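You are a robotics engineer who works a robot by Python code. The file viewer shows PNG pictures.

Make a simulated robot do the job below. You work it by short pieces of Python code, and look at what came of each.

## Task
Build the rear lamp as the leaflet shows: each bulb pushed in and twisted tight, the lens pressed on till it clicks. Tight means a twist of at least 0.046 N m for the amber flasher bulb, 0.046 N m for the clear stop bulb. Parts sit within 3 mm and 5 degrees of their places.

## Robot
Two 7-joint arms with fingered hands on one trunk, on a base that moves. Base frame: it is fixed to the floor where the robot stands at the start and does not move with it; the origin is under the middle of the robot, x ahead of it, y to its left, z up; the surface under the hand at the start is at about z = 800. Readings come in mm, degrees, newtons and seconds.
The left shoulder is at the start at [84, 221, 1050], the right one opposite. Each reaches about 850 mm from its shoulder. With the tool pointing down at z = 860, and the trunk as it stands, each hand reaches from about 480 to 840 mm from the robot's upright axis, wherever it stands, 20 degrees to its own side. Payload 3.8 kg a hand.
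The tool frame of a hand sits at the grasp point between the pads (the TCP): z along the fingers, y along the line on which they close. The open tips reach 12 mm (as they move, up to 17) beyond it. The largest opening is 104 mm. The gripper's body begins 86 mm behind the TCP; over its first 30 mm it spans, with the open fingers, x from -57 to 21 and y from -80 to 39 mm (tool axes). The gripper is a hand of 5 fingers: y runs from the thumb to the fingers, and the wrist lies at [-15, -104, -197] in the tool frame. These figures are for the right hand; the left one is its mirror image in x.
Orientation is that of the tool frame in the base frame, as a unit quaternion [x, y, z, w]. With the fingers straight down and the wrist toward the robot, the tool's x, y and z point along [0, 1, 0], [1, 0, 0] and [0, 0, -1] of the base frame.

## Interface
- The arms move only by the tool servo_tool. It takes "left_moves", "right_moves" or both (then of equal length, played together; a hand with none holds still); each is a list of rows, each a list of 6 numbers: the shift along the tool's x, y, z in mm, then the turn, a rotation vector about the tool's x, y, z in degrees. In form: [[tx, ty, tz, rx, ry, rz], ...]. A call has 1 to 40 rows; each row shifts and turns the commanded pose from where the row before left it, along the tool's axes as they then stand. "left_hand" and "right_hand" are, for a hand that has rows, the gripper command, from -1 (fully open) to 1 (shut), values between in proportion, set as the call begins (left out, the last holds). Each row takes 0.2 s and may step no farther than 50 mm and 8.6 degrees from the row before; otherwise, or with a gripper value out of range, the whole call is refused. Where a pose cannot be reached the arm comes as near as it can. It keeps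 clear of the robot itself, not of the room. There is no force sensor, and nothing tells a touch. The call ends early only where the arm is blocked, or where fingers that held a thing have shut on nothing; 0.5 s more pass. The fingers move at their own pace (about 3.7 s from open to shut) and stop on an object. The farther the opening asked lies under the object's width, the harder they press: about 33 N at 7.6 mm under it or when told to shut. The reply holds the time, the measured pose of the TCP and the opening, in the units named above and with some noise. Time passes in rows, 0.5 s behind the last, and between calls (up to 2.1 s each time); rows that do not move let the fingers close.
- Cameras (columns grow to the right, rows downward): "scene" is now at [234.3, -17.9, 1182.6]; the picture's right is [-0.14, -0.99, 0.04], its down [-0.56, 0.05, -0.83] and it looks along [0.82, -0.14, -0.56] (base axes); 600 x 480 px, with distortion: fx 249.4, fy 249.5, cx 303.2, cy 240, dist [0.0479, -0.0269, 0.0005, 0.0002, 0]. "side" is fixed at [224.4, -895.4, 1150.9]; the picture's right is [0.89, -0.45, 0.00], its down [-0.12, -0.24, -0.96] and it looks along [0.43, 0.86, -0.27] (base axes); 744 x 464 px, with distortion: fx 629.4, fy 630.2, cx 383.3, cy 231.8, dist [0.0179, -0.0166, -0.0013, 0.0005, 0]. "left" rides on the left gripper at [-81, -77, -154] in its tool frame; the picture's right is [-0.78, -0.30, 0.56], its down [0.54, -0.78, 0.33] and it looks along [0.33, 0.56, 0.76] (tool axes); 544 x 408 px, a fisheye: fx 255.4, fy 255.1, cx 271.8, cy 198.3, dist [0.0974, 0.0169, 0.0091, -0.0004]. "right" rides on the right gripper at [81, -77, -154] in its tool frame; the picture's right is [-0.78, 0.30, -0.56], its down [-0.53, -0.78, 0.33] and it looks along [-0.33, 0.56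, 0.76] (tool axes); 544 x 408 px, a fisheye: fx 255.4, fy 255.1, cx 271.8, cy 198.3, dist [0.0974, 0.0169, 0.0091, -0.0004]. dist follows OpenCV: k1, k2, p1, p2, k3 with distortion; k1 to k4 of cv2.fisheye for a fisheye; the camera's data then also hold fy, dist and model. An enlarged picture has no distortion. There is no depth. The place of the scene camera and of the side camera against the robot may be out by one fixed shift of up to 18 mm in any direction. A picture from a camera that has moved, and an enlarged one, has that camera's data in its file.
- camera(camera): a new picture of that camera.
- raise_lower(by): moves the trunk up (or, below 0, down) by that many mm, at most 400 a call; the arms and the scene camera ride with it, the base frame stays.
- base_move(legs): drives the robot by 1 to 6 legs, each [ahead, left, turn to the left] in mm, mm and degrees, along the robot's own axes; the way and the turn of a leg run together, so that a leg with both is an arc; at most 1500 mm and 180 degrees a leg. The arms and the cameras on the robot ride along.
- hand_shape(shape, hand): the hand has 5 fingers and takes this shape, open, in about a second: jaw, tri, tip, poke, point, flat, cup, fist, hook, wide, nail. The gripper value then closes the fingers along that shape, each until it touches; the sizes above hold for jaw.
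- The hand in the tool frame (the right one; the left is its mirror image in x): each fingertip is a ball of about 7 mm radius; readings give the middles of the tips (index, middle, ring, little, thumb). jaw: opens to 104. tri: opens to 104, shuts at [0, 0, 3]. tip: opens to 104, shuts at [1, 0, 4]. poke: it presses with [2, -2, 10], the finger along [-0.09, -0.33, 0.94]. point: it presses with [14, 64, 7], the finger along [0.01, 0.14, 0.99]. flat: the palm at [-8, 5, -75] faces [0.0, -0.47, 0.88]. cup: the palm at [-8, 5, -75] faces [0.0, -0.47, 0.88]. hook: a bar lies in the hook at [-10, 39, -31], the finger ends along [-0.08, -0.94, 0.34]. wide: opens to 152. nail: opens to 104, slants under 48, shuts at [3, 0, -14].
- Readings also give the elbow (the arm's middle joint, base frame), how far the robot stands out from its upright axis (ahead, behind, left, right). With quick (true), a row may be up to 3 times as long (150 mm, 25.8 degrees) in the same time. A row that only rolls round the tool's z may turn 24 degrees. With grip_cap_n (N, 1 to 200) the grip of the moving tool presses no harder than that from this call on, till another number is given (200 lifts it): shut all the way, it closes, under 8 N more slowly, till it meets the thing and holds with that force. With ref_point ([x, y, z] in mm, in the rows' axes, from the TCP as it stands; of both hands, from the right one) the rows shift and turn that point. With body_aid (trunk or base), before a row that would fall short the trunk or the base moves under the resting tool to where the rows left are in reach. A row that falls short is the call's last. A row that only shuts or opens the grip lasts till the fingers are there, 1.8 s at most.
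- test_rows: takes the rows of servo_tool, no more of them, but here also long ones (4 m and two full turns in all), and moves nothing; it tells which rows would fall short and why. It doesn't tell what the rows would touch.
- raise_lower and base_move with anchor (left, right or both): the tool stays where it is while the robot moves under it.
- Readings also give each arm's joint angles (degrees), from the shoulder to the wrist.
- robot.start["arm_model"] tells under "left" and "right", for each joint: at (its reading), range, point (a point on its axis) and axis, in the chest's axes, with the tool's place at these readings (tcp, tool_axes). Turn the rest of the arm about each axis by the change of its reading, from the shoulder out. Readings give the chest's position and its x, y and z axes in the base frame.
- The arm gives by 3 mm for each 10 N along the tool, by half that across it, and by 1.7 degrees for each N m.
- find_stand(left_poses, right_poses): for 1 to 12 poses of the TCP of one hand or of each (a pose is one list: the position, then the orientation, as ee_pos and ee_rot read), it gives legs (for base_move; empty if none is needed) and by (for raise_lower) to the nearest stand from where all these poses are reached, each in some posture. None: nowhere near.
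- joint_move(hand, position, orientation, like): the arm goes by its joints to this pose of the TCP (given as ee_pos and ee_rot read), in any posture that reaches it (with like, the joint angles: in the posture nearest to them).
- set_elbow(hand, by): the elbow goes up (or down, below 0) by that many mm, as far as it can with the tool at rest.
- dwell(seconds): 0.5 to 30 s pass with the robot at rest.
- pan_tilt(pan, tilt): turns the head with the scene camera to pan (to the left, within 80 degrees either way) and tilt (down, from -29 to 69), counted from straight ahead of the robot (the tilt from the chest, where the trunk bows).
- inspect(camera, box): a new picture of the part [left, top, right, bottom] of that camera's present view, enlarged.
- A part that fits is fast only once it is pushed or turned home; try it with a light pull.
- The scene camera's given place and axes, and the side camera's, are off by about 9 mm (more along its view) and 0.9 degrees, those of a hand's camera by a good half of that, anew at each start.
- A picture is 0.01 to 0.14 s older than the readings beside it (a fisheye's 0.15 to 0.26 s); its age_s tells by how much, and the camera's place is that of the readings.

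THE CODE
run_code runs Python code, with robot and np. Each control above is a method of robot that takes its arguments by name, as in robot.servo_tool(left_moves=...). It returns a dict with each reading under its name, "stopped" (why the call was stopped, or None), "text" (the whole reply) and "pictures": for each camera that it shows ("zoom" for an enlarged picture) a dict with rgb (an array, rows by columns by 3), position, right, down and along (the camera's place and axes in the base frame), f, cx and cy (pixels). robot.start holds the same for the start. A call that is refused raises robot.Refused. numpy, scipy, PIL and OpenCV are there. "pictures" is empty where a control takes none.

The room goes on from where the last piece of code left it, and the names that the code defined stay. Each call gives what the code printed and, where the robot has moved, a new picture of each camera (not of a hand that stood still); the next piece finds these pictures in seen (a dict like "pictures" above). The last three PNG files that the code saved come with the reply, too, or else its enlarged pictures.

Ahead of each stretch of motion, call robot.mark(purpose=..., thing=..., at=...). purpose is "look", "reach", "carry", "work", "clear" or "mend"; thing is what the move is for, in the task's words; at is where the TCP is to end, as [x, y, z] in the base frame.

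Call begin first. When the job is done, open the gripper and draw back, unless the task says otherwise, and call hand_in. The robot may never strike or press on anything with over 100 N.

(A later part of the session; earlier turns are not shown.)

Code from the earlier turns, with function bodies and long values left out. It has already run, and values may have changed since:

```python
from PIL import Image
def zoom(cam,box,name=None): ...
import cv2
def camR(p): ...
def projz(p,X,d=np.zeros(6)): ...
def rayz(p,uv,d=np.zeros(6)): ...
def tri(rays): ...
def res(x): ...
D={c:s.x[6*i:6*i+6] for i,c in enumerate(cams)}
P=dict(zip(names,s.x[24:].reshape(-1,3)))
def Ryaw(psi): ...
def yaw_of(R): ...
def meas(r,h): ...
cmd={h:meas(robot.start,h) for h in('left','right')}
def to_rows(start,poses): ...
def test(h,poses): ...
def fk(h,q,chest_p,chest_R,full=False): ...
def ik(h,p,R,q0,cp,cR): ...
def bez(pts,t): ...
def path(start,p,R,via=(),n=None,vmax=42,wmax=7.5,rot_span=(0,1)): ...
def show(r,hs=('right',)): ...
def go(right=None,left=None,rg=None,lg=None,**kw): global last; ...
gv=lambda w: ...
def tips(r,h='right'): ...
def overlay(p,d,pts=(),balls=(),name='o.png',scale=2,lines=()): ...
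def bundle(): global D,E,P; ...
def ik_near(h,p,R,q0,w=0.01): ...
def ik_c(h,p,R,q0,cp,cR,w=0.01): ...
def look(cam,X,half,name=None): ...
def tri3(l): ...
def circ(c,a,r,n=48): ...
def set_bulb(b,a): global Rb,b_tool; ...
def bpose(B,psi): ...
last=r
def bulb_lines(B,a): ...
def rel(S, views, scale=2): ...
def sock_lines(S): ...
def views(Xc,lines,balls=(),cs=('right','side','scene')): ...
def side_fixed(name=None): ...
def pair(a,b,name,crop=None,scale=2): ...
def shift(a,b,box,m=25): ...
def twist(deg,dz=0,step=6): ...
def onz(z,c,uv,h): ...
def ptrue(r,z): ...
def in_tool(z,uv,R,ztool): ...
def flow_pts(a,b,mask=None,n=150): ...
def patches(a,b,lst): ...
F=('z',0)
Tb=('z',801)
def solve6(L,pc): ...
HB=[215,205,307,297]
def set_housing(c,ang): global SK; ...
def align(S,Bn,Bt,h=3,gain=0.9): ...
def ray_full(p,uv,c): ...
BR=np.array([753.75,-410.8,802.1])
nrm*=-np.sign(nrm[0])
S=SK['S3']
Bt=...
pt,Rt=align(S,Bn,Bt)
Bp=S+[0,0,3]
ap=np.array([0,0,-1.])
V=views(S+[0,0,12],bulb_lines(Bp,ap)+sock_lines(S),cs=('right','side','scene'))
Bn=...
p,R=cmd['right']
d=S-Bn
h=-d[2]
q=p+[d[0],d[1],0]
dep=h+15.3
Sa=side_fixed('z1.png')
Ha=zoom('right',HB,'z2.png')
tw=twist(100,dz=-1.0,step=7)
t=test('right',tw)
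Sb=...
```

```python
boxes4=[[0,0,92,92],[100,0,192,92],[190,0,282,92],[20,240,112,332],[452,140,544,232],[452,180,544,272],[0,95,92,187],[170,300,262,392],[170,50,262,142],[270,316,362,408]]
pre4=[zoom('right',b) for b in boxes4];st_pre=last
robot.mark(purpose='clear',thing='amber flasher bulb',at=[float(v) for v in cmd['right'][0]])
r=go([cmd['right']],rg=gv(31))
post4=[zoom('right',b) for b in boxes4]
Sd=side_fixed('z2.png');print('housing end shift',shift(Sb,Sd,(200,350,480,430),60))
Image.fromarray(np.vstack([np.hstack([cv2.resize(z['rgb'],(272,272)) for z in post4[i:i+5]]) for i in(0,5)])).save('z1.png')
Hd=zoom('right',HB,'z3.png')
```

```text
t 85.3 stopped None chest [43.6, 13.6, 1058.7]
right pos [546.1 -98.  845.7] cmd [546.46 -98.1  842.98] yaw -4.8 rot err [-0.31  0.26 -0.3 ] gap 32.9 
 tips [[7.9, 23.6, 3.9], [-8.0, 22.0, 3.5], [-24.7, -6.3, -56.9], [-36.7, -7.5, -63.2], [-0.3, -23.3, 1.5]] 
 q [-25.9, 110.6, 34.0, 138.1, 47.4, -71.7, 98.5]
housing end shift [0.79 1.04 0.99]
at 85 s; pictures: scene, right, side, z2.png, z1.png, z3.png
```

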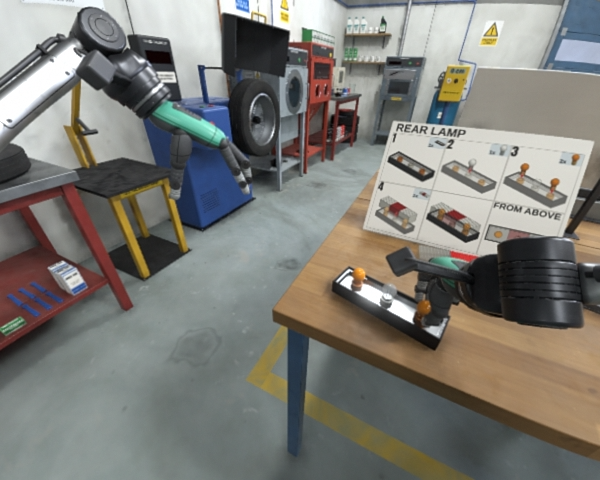

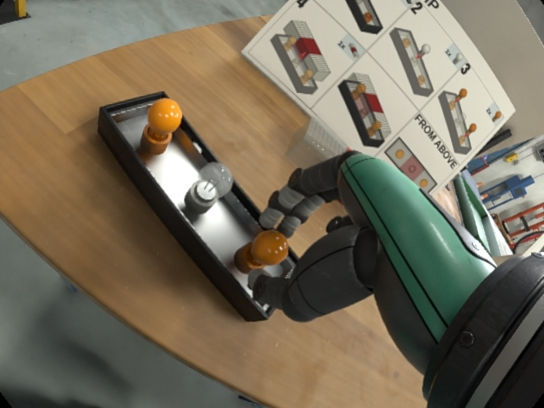

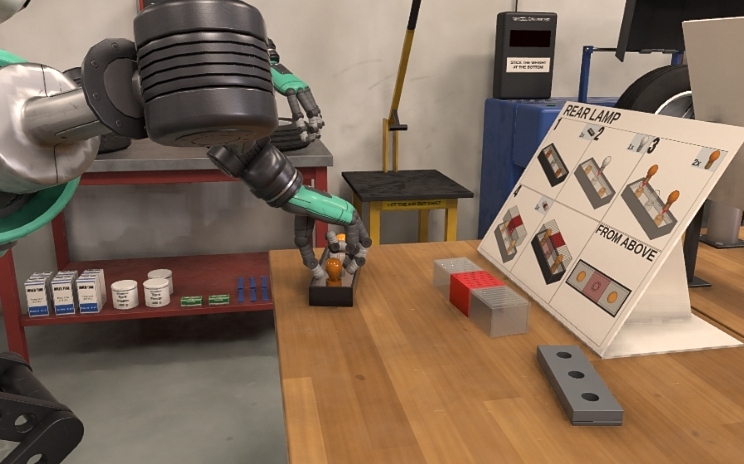

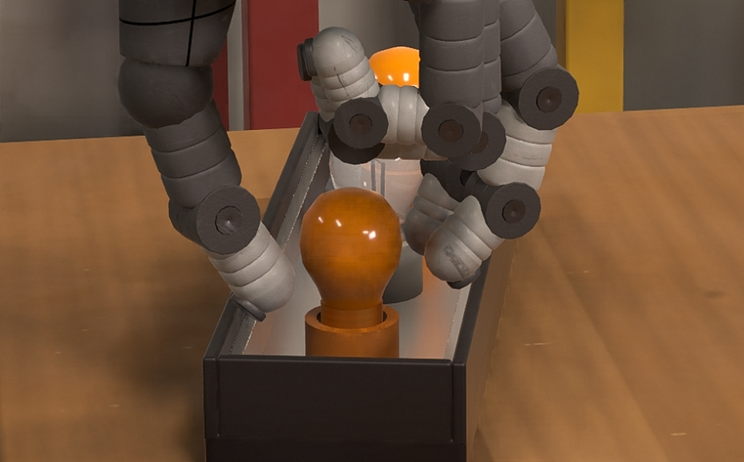

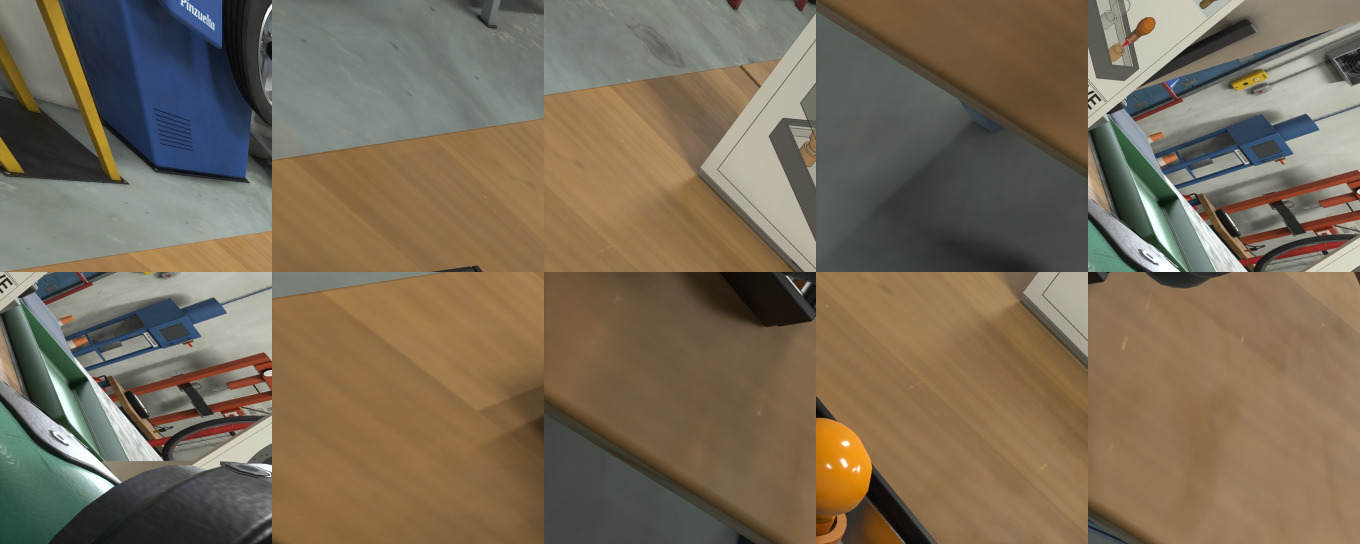

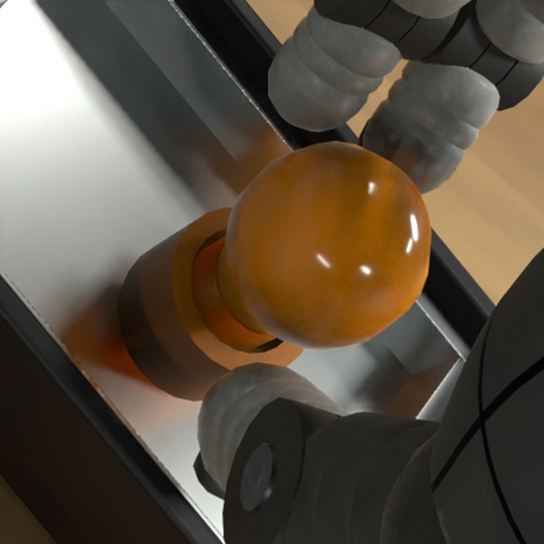

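```python
Rm=meas(last,'right')[1]
G3=tri3([(Sd,'side',(352,238)),(Hd,'right',(329,245))]);p,pc=ptrue(last,Hd);print(G3,Rm.T@(G3-p),Rm.T@(G3-pc))
now=in_tool(Hd,(329,245),Rm,-2.0);want=in_tool(Hd,(311,272),Rm,5.3);print(now,want)
bias=np.array([1.6,0.3,0])
p,R=cmd['right'];Gc=p+R@(now+bias)+[0,0,0.5]
Rn=Ryaw(8);tgt=Gc-Rn@(want+bias)
robot.mark(purpose='work',thing='amber flasher bulb',at=[float(v) for v in tgt])
r=go(path(cmd['right'],tgt,Rn,n=4,rot_span=(0.1,1)))
Sh=side_fixed('z1.png');Hh=zoom('right',HB,'z2.png')
```

```text
res [0.66, 0.66]
[545.54 -96.82 847.9 ] [ 1.18 -0.37 -2.23] [ 1.18 -1.33 -2.48]
[ 1.11 -1.84 -2.  ] [-1.51 -2.91  5.3 ]
t 86.6 stopped None chest [43.6, 13.6, 1059.6]
right pos [547.3 -96.8 853.4] cmd [547.53 -95.02 850.64] yaw 8.0 rot err [-0.1   0.24 -0.03] gap 32.9 
 tips [[7.9, 23.6, 3.9], [-8.4, 21.7, 4.6], [-25.1, -6.5, -55.8], [-35.4, -9.1, -62.0], [-0.3, -23.3, 1.5]] 
 q [-22.9, 107.1, 35.0, 133.3, 60.5, -63.9, 75.3]
at 87 s; pictures: scene, right, side, z1.png, z2.png
```

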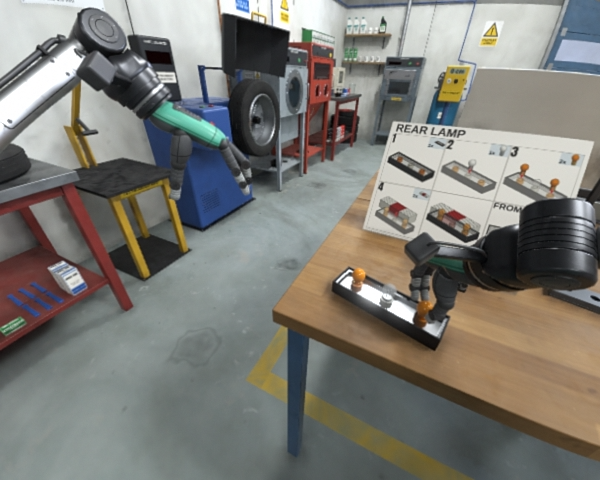

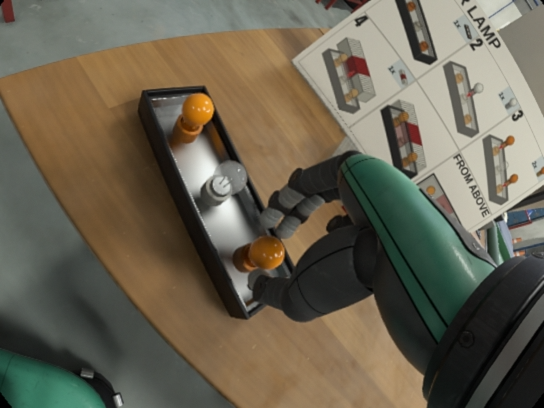

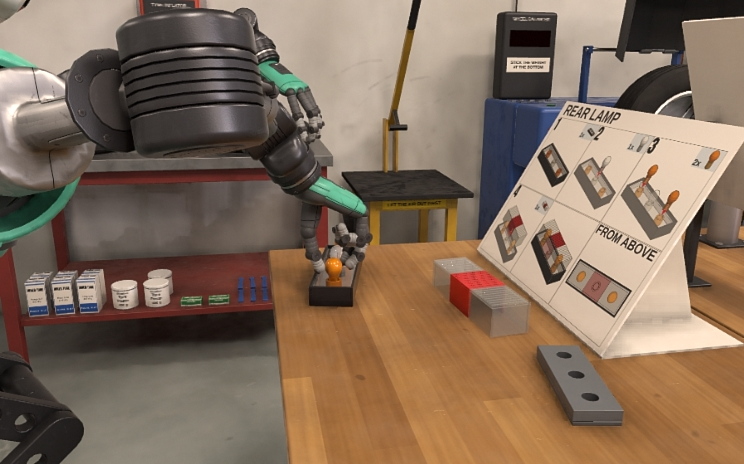

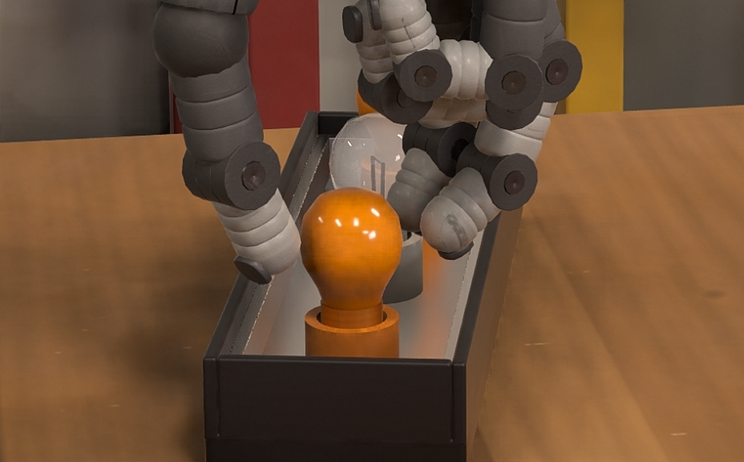

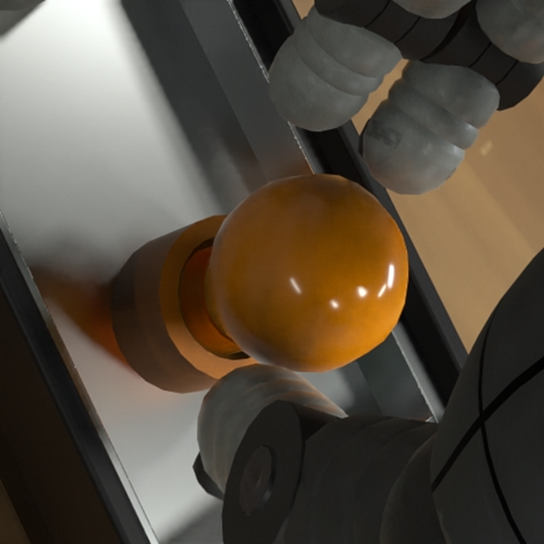

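```python
r=go([cmd['right']],rg=1,grip_cap_n=14)
Si=side_fixed();Hi=zoom('right',HB)
set_bulb([0,-2.3,38],[0,0,1])
p,R=cmd['right'];st=cmd['right']
pp=[(p-[0,0,1.3],R),(p-[0,0,2.5],R)]
cmd['right']=pp[-1];pp+=twist(11,step=3);cmd['right']=st
r=go(pp)
Sj=side_fixed();Hj=zoom('right',HB)
pair(Si,Sj,'z2.png',(180,40,540,440),2);pair(Hi,Hj,'z3.png',None,1.4)
print('housing end shift',shift(Sh,Si,(195,350,480,430),60),shift(Si,Sj,(195,350,480,430),60))
pre4=[zoom('right',b) for b in boxes4];st_pre=last
```

```text
t 88.3 stopped None chest [43.5, 13.7, 1059.6]
right pos [547.  -96.7 853.2] cmd [547.53 -95.02 850.64] yaw 7.9 rot err [-0.1   0.24  0.13] gap 18.8 
 tips [[9.2, 13.2, 4.3], [-9.3, 14.2, 2.7], [-25.2, -7.2, -60.2], [-35.4, -5.8, -66.5], [0.2, -19.1, 2.8]] 
 q [-22.9, 107.1, 35.0, 133.3, 60.4, -63.9, 75.4]
t 90.0 stopped None chest [43.2, 14.0, 1059.5]
right pos [545.7 -95.4 851.7] cmd [547.55 -95.46 848.14] yaw -2.9 rot err [-0.15  0.33 -0.08] gap 17.4 
 tips [[8.4, 11.0, 2.6], [-9.3, 14.2, 2.7], [-24.6, -4.2, -66.6], [-36.8, -4.5, -71.6], [-2.1, -19.6, 1.5]] 
 q [-24.9, 112.8, 36.5, 133.0, 60.2, -69.4, 89.7]
housing end shift [-5.74  1.08  1.  ] [ 1.13 -0.3   1.  ]
at 90 s; pictures: scene, right, side, z2.png, z3.png
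```

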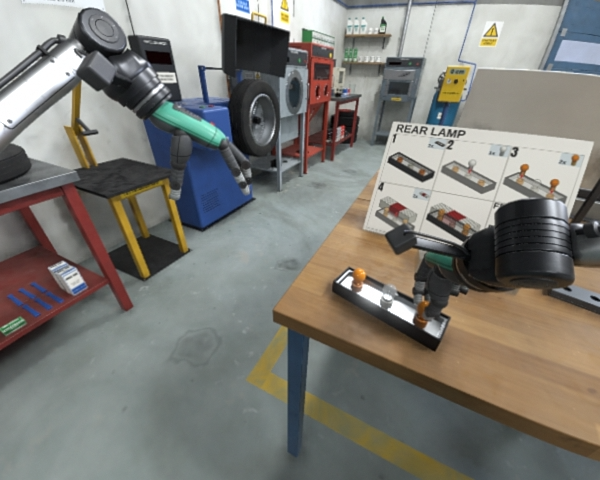

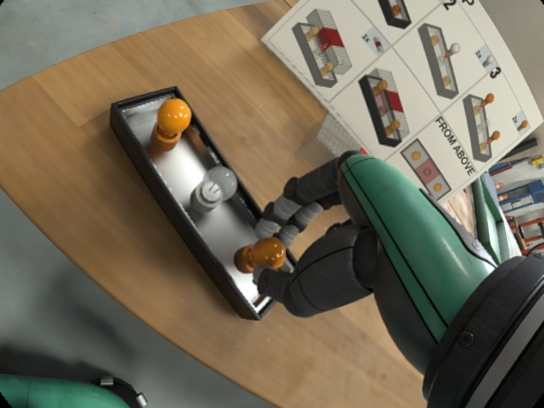

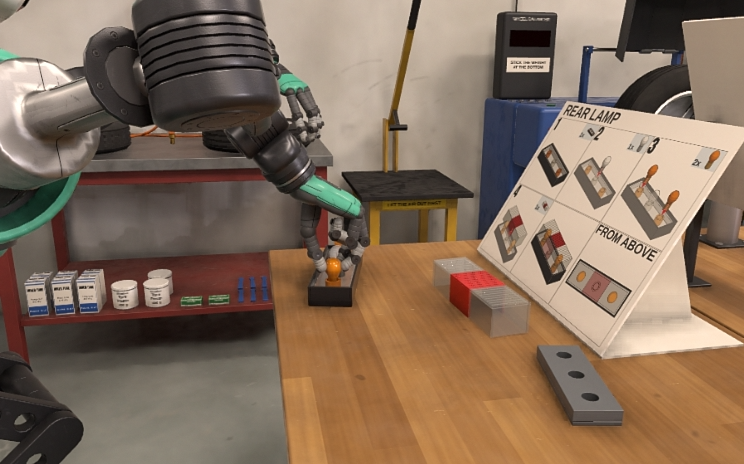

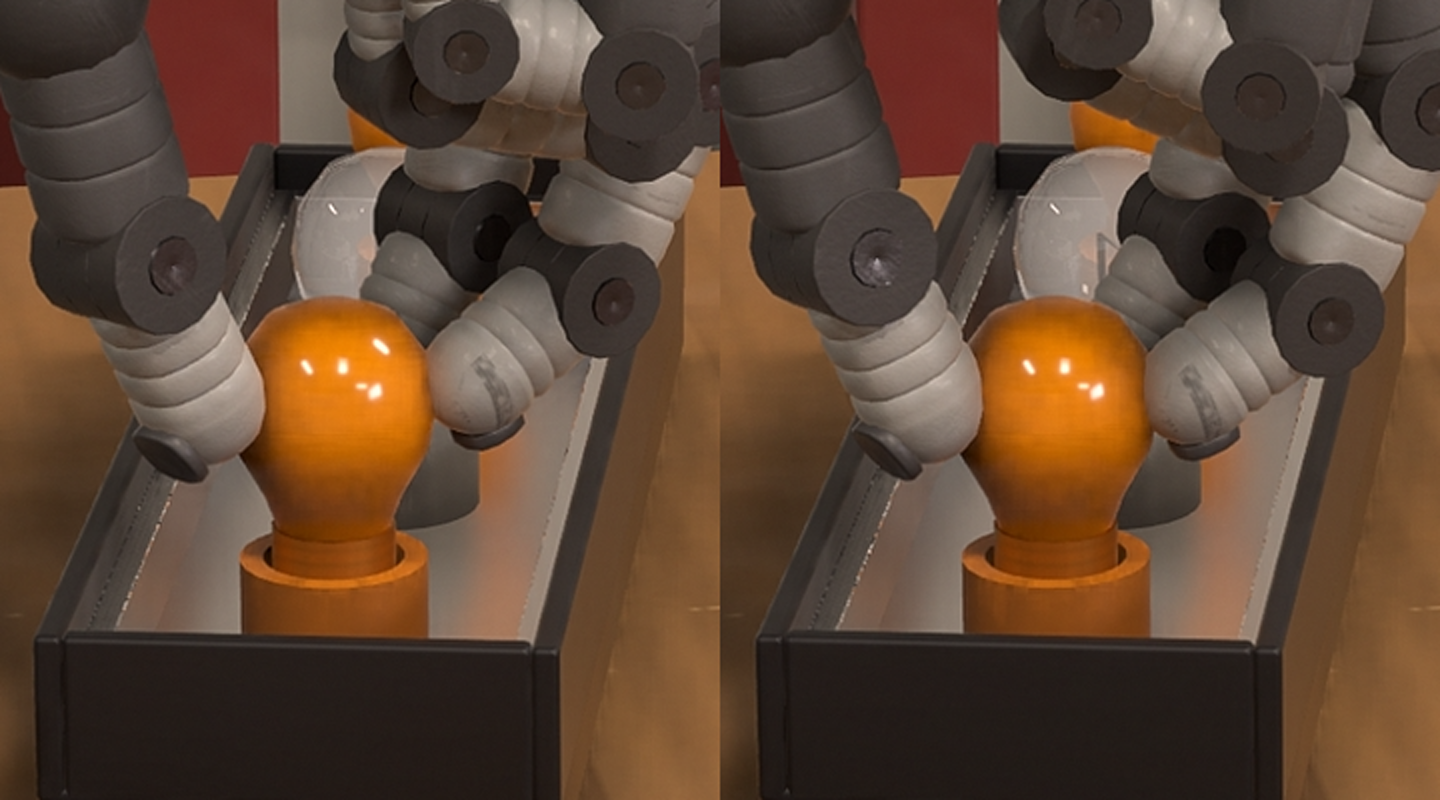

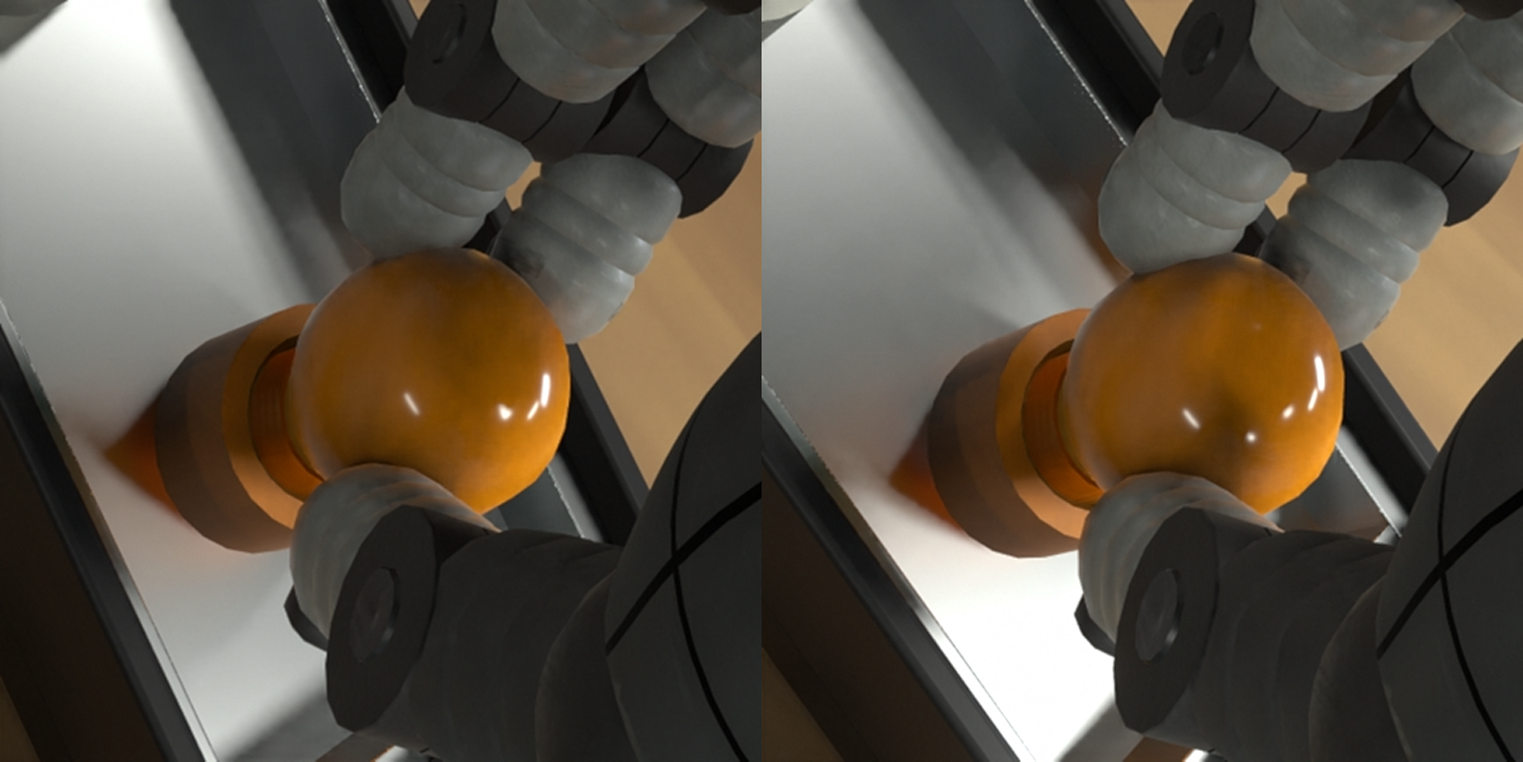

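```python
Ca=look('scene',SK['S2'],70)
r=go(twist(5,step=2.5))
Sk=side_fixed();Hk=zoom('right',HB);Cb=look('scene',SK['S2'],70)
print('far bulb shift px',shift(Ca,Cb,(140,90,230,220),30))
pre4=[zoom('right',b) for b in boxes4];st_pre=last
pair(Sj,Sk,'z2.png',(180,40,540,440),2);pair(Hj,Hk,'z3.png',None,1.4)
```

```text
t 90.9 stopped None chest [43.2, 13.9, 1059.5]
right pos [545.8 -95.5 851.8] cmd [547.53 -95.66 848.14] yaw -7.4 rot err [-0.46  0.36 -0.62] gap 16.6 
 tips [[7.6, 10.3, 4.0], [-9.3, 14.2, 2.7], [-24.6, -4.2, -66.6], [-36.8, -4.5, -71.6], [-2.6, -18.9, 1.7]] 
 q [-25.8, 115.0, 37.2, 132.8, 60.5, -71.7, 95.2]
far bulb shift px [-0.03 -0.31  1.  ]
at 91 s; pictures: scene, right, side, z2.png, z3.png
```

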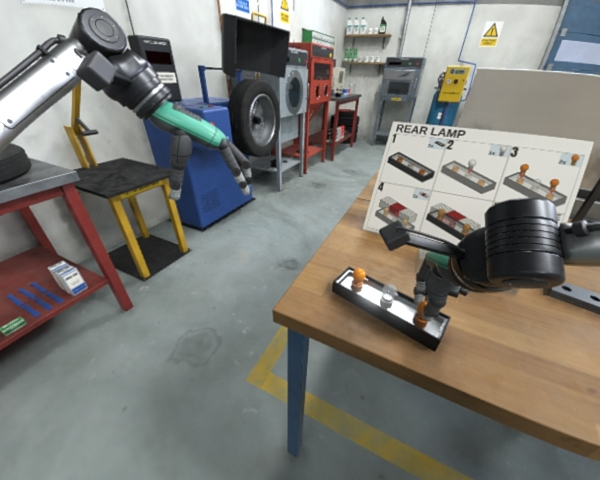

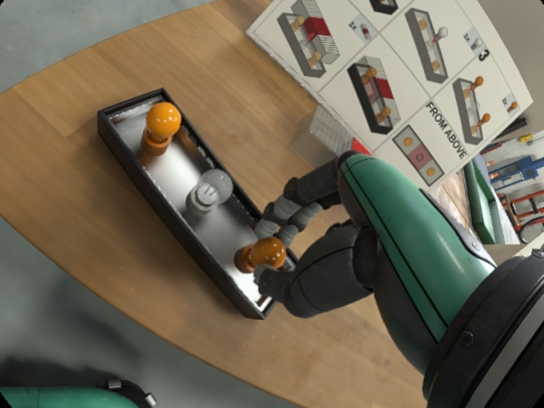

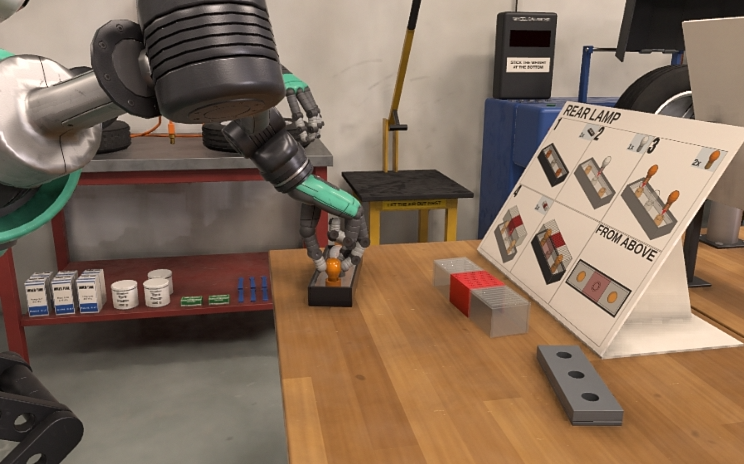

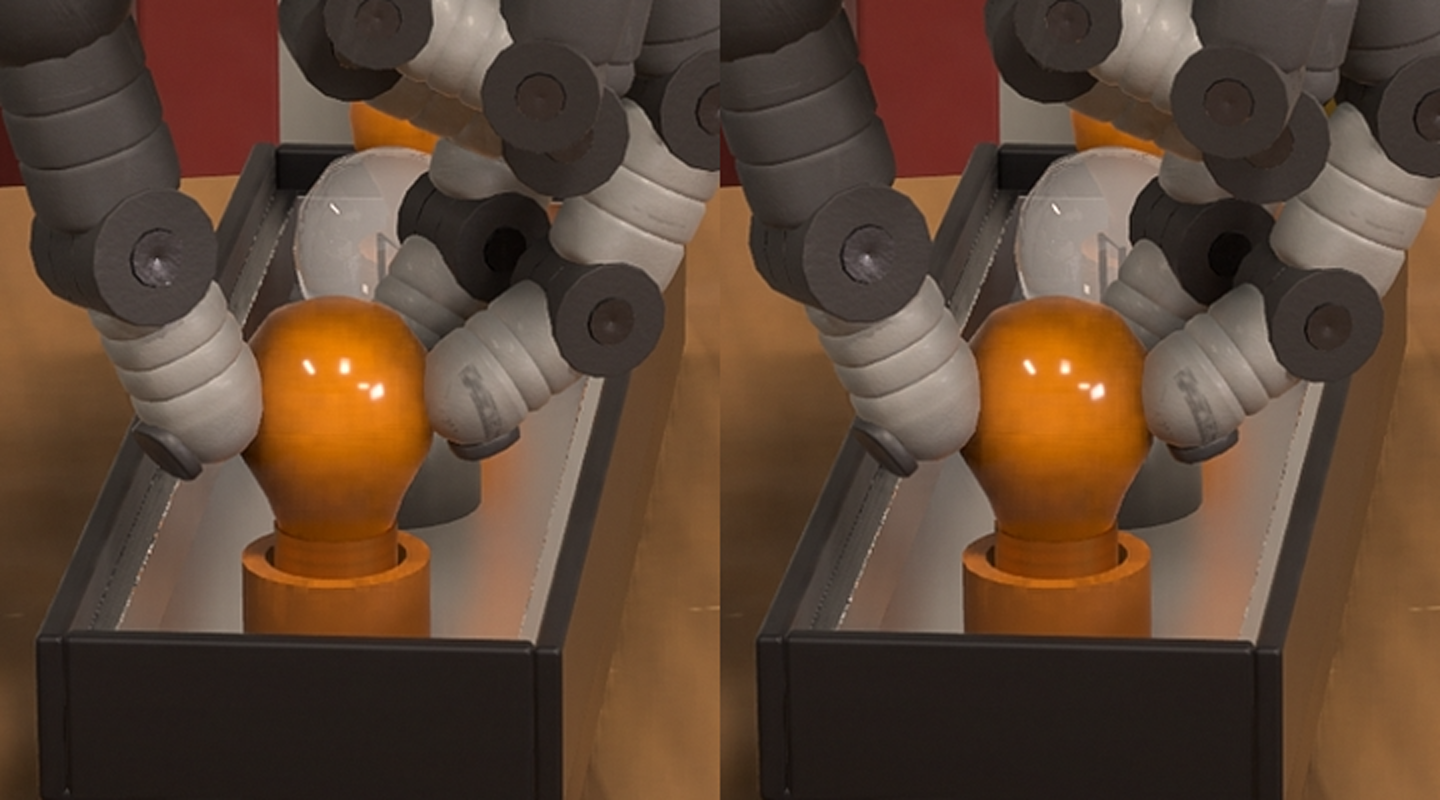

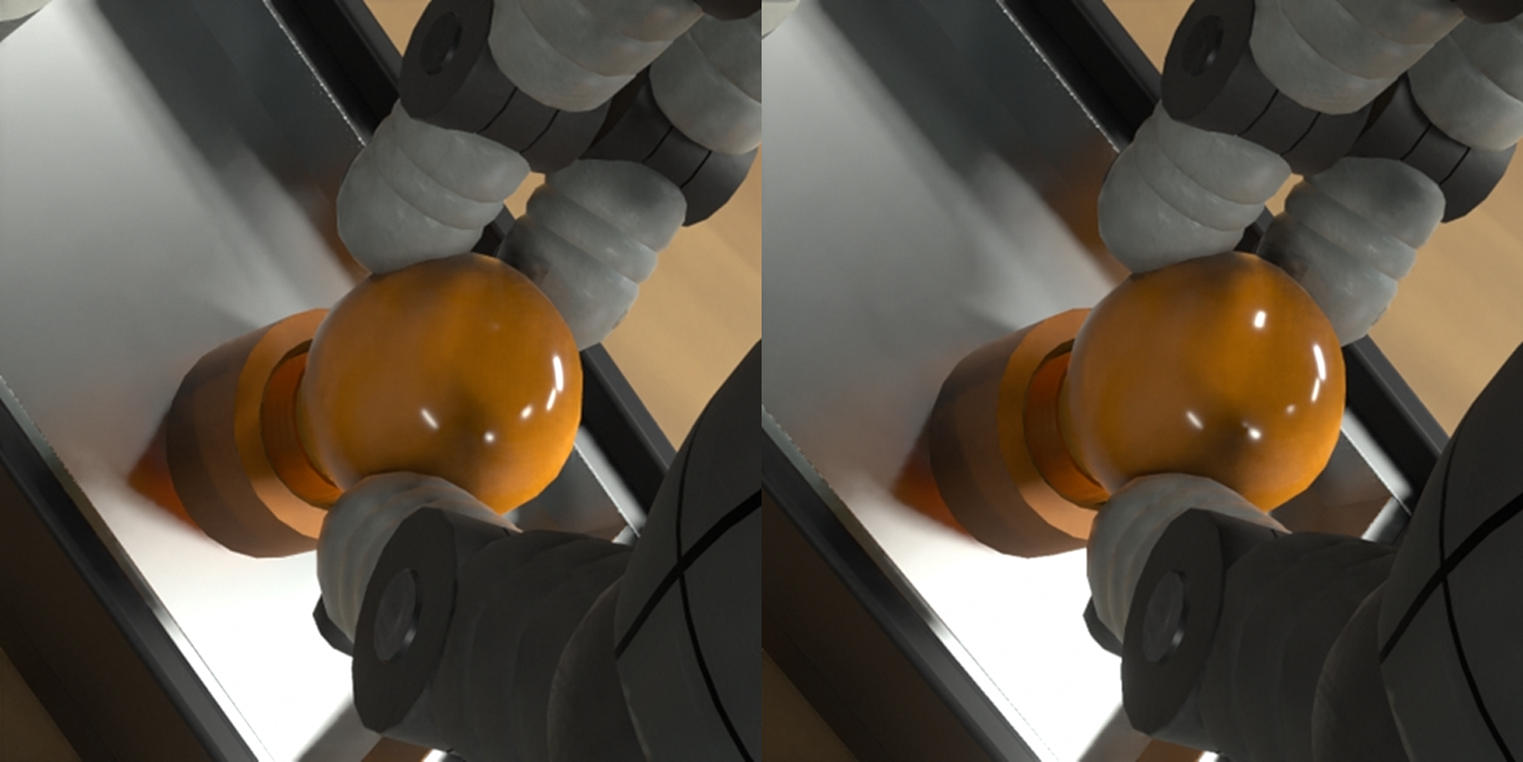

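```python
robot.mark(purpose='clear',thing='amber flasher bulb',at=[float(v) for v in cmd['right'][0]])
r=go([cmd['right']],rg=gv(40))
post4=[zoom('right',b) for b in boxes4]
Sd=side_fixed('z2.png');print('housing end shift',shift(Sk,Sd,(195,350,480,430),60))
Image.fromarray(np.vstack([np.hstack([cv2.resize(z['rgb'],(272,272)) for z in pre4[i:i+5]]) for i in(0,5)])).save('z1.png')
```

```text
t 92.4 stopped None chest [42.6, 13.3, 1059.4]
right pos [546.9 -96.8 849.2] cmd [547.53 -95.66 848.14] yaw -7.9 rot err [ 0.1   0.24 -0.13] gap 41.3 
 tips [[9.0, 27.2, 3.7], [-9.3, 27.2, 3.0], [-25.4, -8.3, -58.5], [-35.8, -8.7, -63.1], [-1.3, -27.8, 3.0]] 
 q [-26.1, 115.4, 37.1, 132.4, 61.0, -71.8, 95.5]
housing end shift [-0.07 -0.1   1.  ]
at 92 s; pictures: scene, right, side, z2.png, z1.png
```

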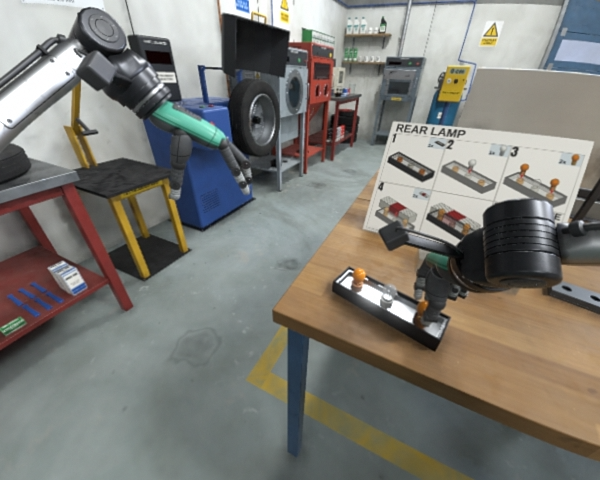

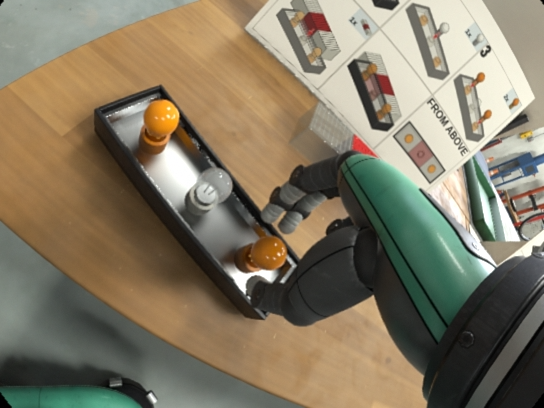

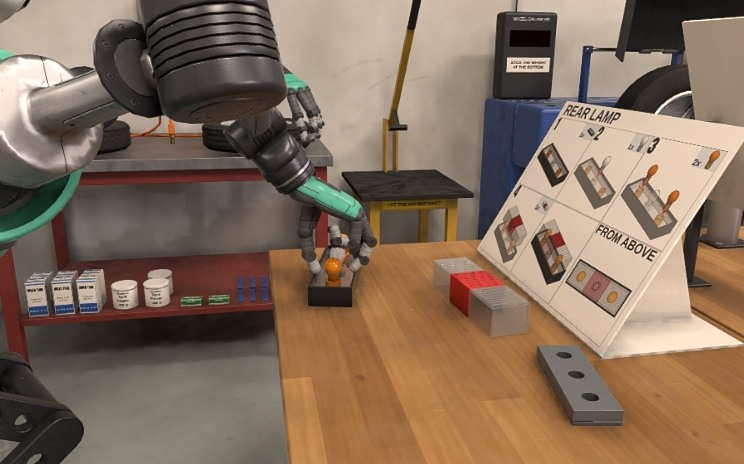

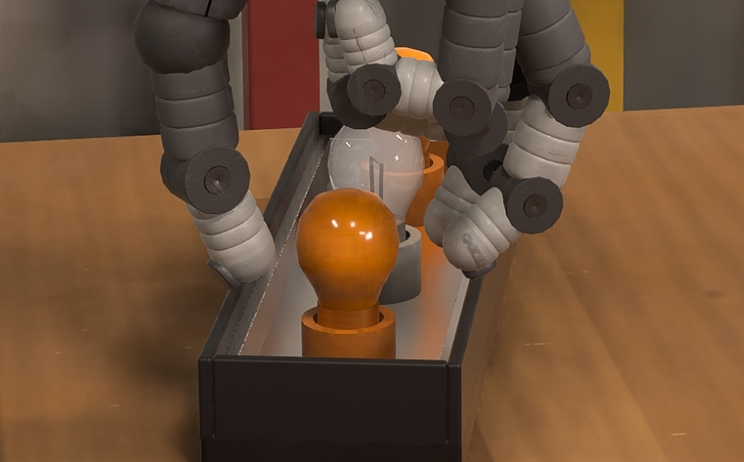

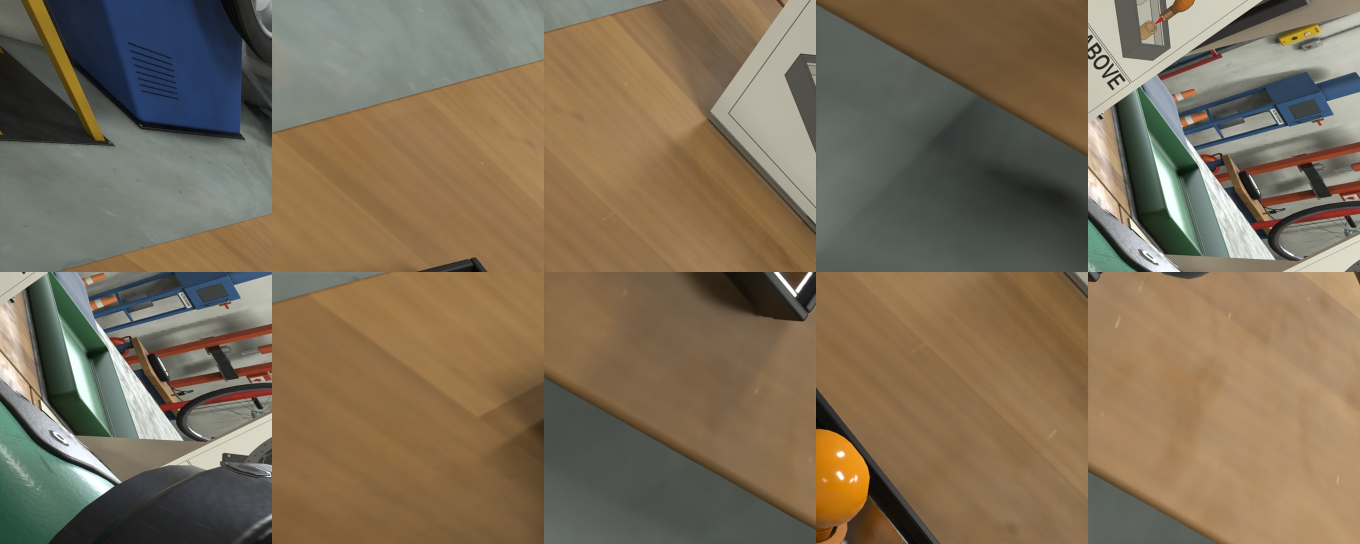

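```python
L=patches(pre4[0],post4[0],[(200,270,40,F),(460,260,40,F),(305,150,50,('z',150))])+patches(pre4[1],post4[1],[(140,120,70,F)])+patches(pre4[4],post4[4],[(420,200,50,('d',3500)),(450,360,50,('d',3000))])+patches(pre4[8],post4[8],[(200,150,60,Tb),(460,320,50,Tb)])+patches(pre4[7],post4[7],[(430,240,50,Tb)])+patches(pre4[9],post4[9],[(80,100,50,Tb),(280,100,50,Tb)])+patches(pre4[2],post4[2],[(335,235,30,Tb)])
x=solve6(L,meas(st_pre,'right')[0]);print('torque',x[5]/1.7)
Lc=np.mean([P[n] for n in('LNL','LFL','LFR','LNR','rNL','rFL','rFR','rNR')],0)
d=P['LNL']+P['LFL']-P['LNR']-P['LFR'];La=np.degrees(np.arctan2(d[1],d[0]));print(Lc,La)
Rg=Ryaw(La-90);tg=Lc-Rg@[0,-1,-9]+[1.3,0,-1.8]
pre_=tg+[0,0,30]
pp=path(cmd['right'],pre_,Rg,via=[cmd['right'][0]+[0,0,60],cmd['right'][0]+[10,-10,80],pre_+[-10,0,60]],n=11)
hull=np.array([[9,54,4],[18,66,-5],[18,74,-30],[-20,74,-30],[-58,39,-80],[24,55,-70],[24,39,-100],[105,-60,-150]])
print('leaflet clearance',min(((q+hull@Q.T-BR)@nrm).min() for q,Q in pp+[(tg,Rg)]))
t=test('right',pp+[(tg,Rg)]);print(t);print(np.array([p for p,_ in pp]).round(0).T)
```

```text
shift mm, rot deg [ 0.563 -1.134 -2.509 -0.106  0.47  -0.622]
[[ -0.03  -0.96  -3.64  -0.66   0.05   0.15  -0.61  -0.09   0.1    0.06   0.     0.06]
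 [ -0.61  -0.33 -12.78   0.11   0.38   0.71   0.02  -0.04  -0.05  -0.21   0.33   0.92]]
torque -0.3660080392163947
[ 710.74 -217.28  841.71] 81.32060098767009
leaflet clearance 36.92856461258177
every row is in reach
right fingertips at the last pose, as now bent (base frame): [[740.0, -213.0, 828.0], [737.0, -231.0, 829.0], [700.0, -241.0, 890.0], [698.0, -252.0, 895.0], [684.0, -215.0, 829.0]]
[[ 548.  549.  557.  579.  606.  634.  662.  686.  703.  711.  713.]
 [ -96.  -97. -104. -121. -142. -163. -183. -201. -212. -217. -217.]
 [ 854.  871.  893.  908.  912.  911.  905.  894.  881.  867.  861.]]
at 92 s; pictures: scene, side
```

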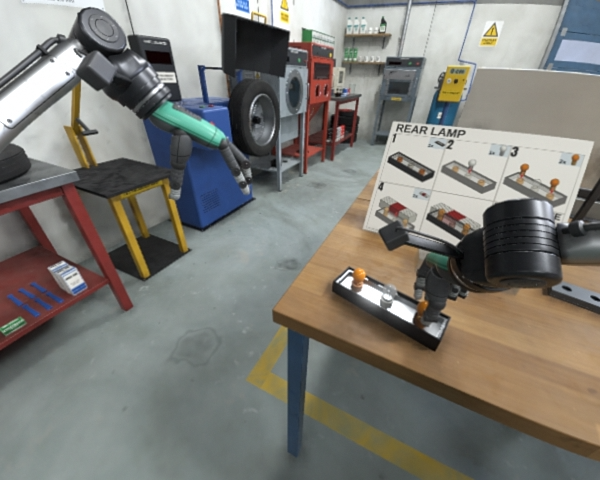

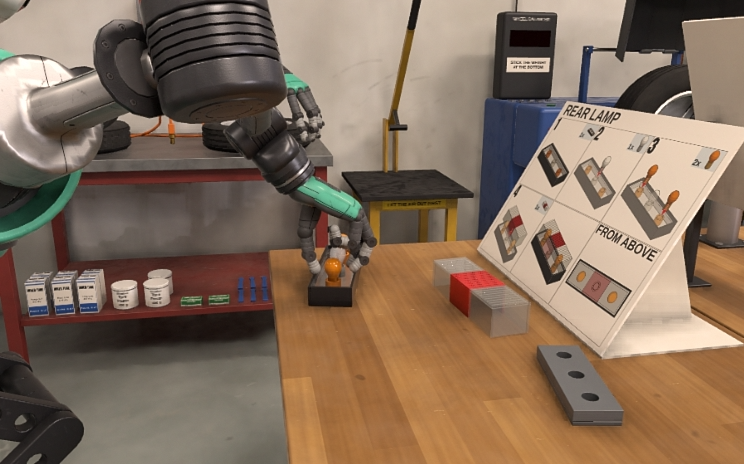

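```python
robot.mark(purpose='reach',thing='lens',at=[float(v) for v in tg])
r=go(pp,rg=gv(78))
def rect(c,ang,L,W,z=None):
    u=np.array([np.cos(np.radians(ang)),np.sin(np.radians(ang)),0]);v=np.array([u[1],-u[0],0]);c=np.array(c,float)
    if z is not None:c=np.array([c[0],c[1],z])
    return [c+a*L/2*u+b*W/2*v for a,b in((1,-1),(1,1),(-1,1),(-1,-1),(1,-1))]
T=tips(r);bl=[(T[i],7) for i in (0,1,4)]
ln=[rect(Lc,La,191.4,53.9),rect(Lc,La,61.4,53.9)]
Zr=zoom('right',[110,130,330,350]);overlay(Zr,D['right'],balls=bl,lines=ln,name='z1.png')
Zs=look('side',Lc+[0,0,10],80);overlay(Zs,D['side'],balls=bl,lines=ln,name='z2.png')
print(ptrue(r,Zr))
```

```text
t 94.9 stopped None chest [42.6, 13.2, 1059.6]
right pos [ 710.2 -219.   862.8] cmd [ 713.03 -217.43  860.91] yaw -8.3 rot err [ 0.1   0.24 -0.33] gap 74.4 
 tips [[9.3, 46.5, 3.8], [-9.1, 46.2, 4.2], [-24.9, -6.9, -55.2], [-35.1, -7.6, -61.2], [-0.4, -47.0, 3.1]] 
 q [-30.8, 114.2, 36.5, 96.0, 73.3, -54.3, 60.7]
(array([ 710.2, -219. ,  862.8]), array([ 712.75, -218.16,  862.93]))
at 95 s; pictures: scene, right, side, z1.png, z2.png
```

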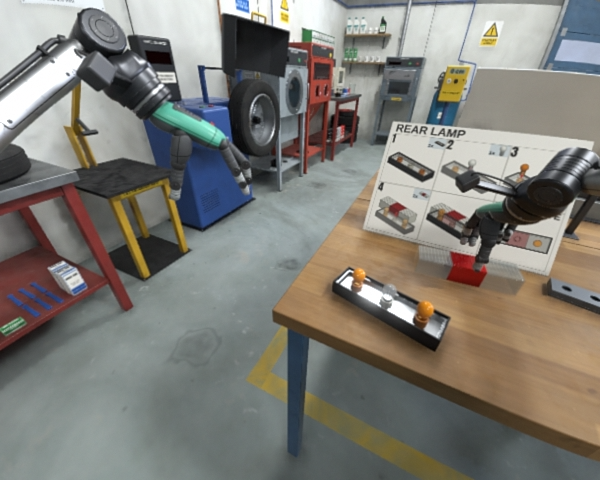

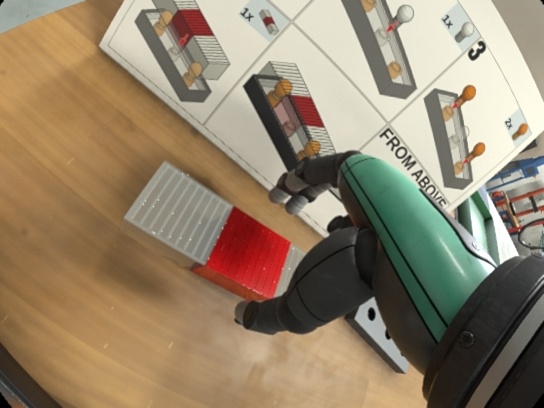

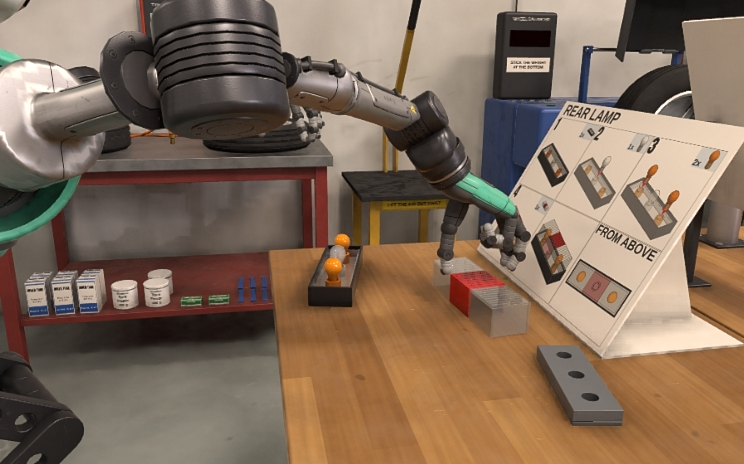

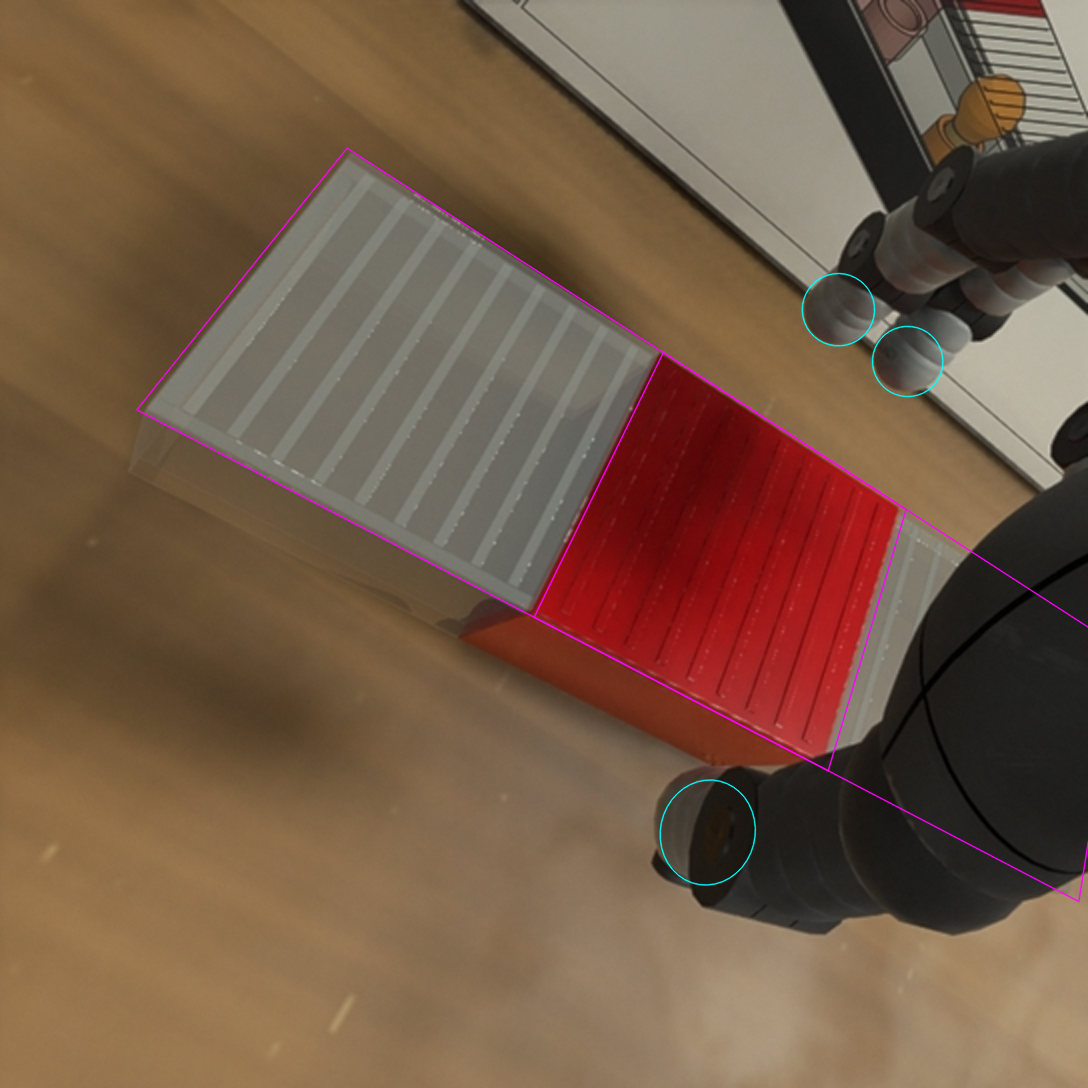

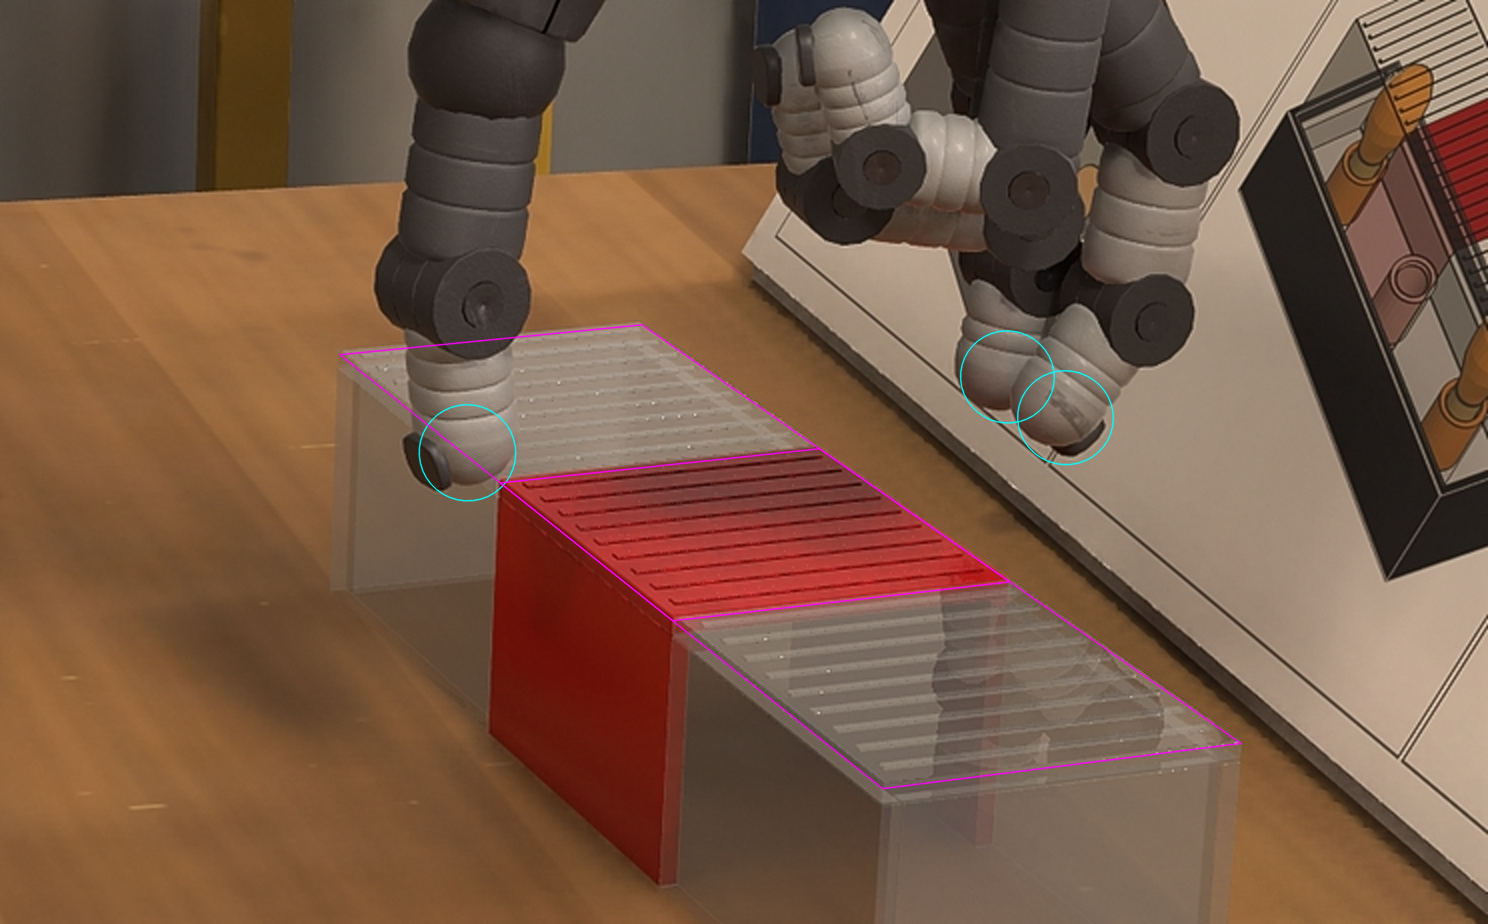

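```python
ZLh=look('left',P['S2'],55);ZCh=look('scene',P['S2'],70);ZSh=zoom('side',[275,230,399,308])
for z,c,nm in((ZLh,'left','z1.png'),(ZCh,'scene','z2.png'),(ZSh,'side','z3.png')): overlay(z,D[c],name=nm)
```

```text
at 95 s; pictures: z1.png, z2.png, z3.png
```

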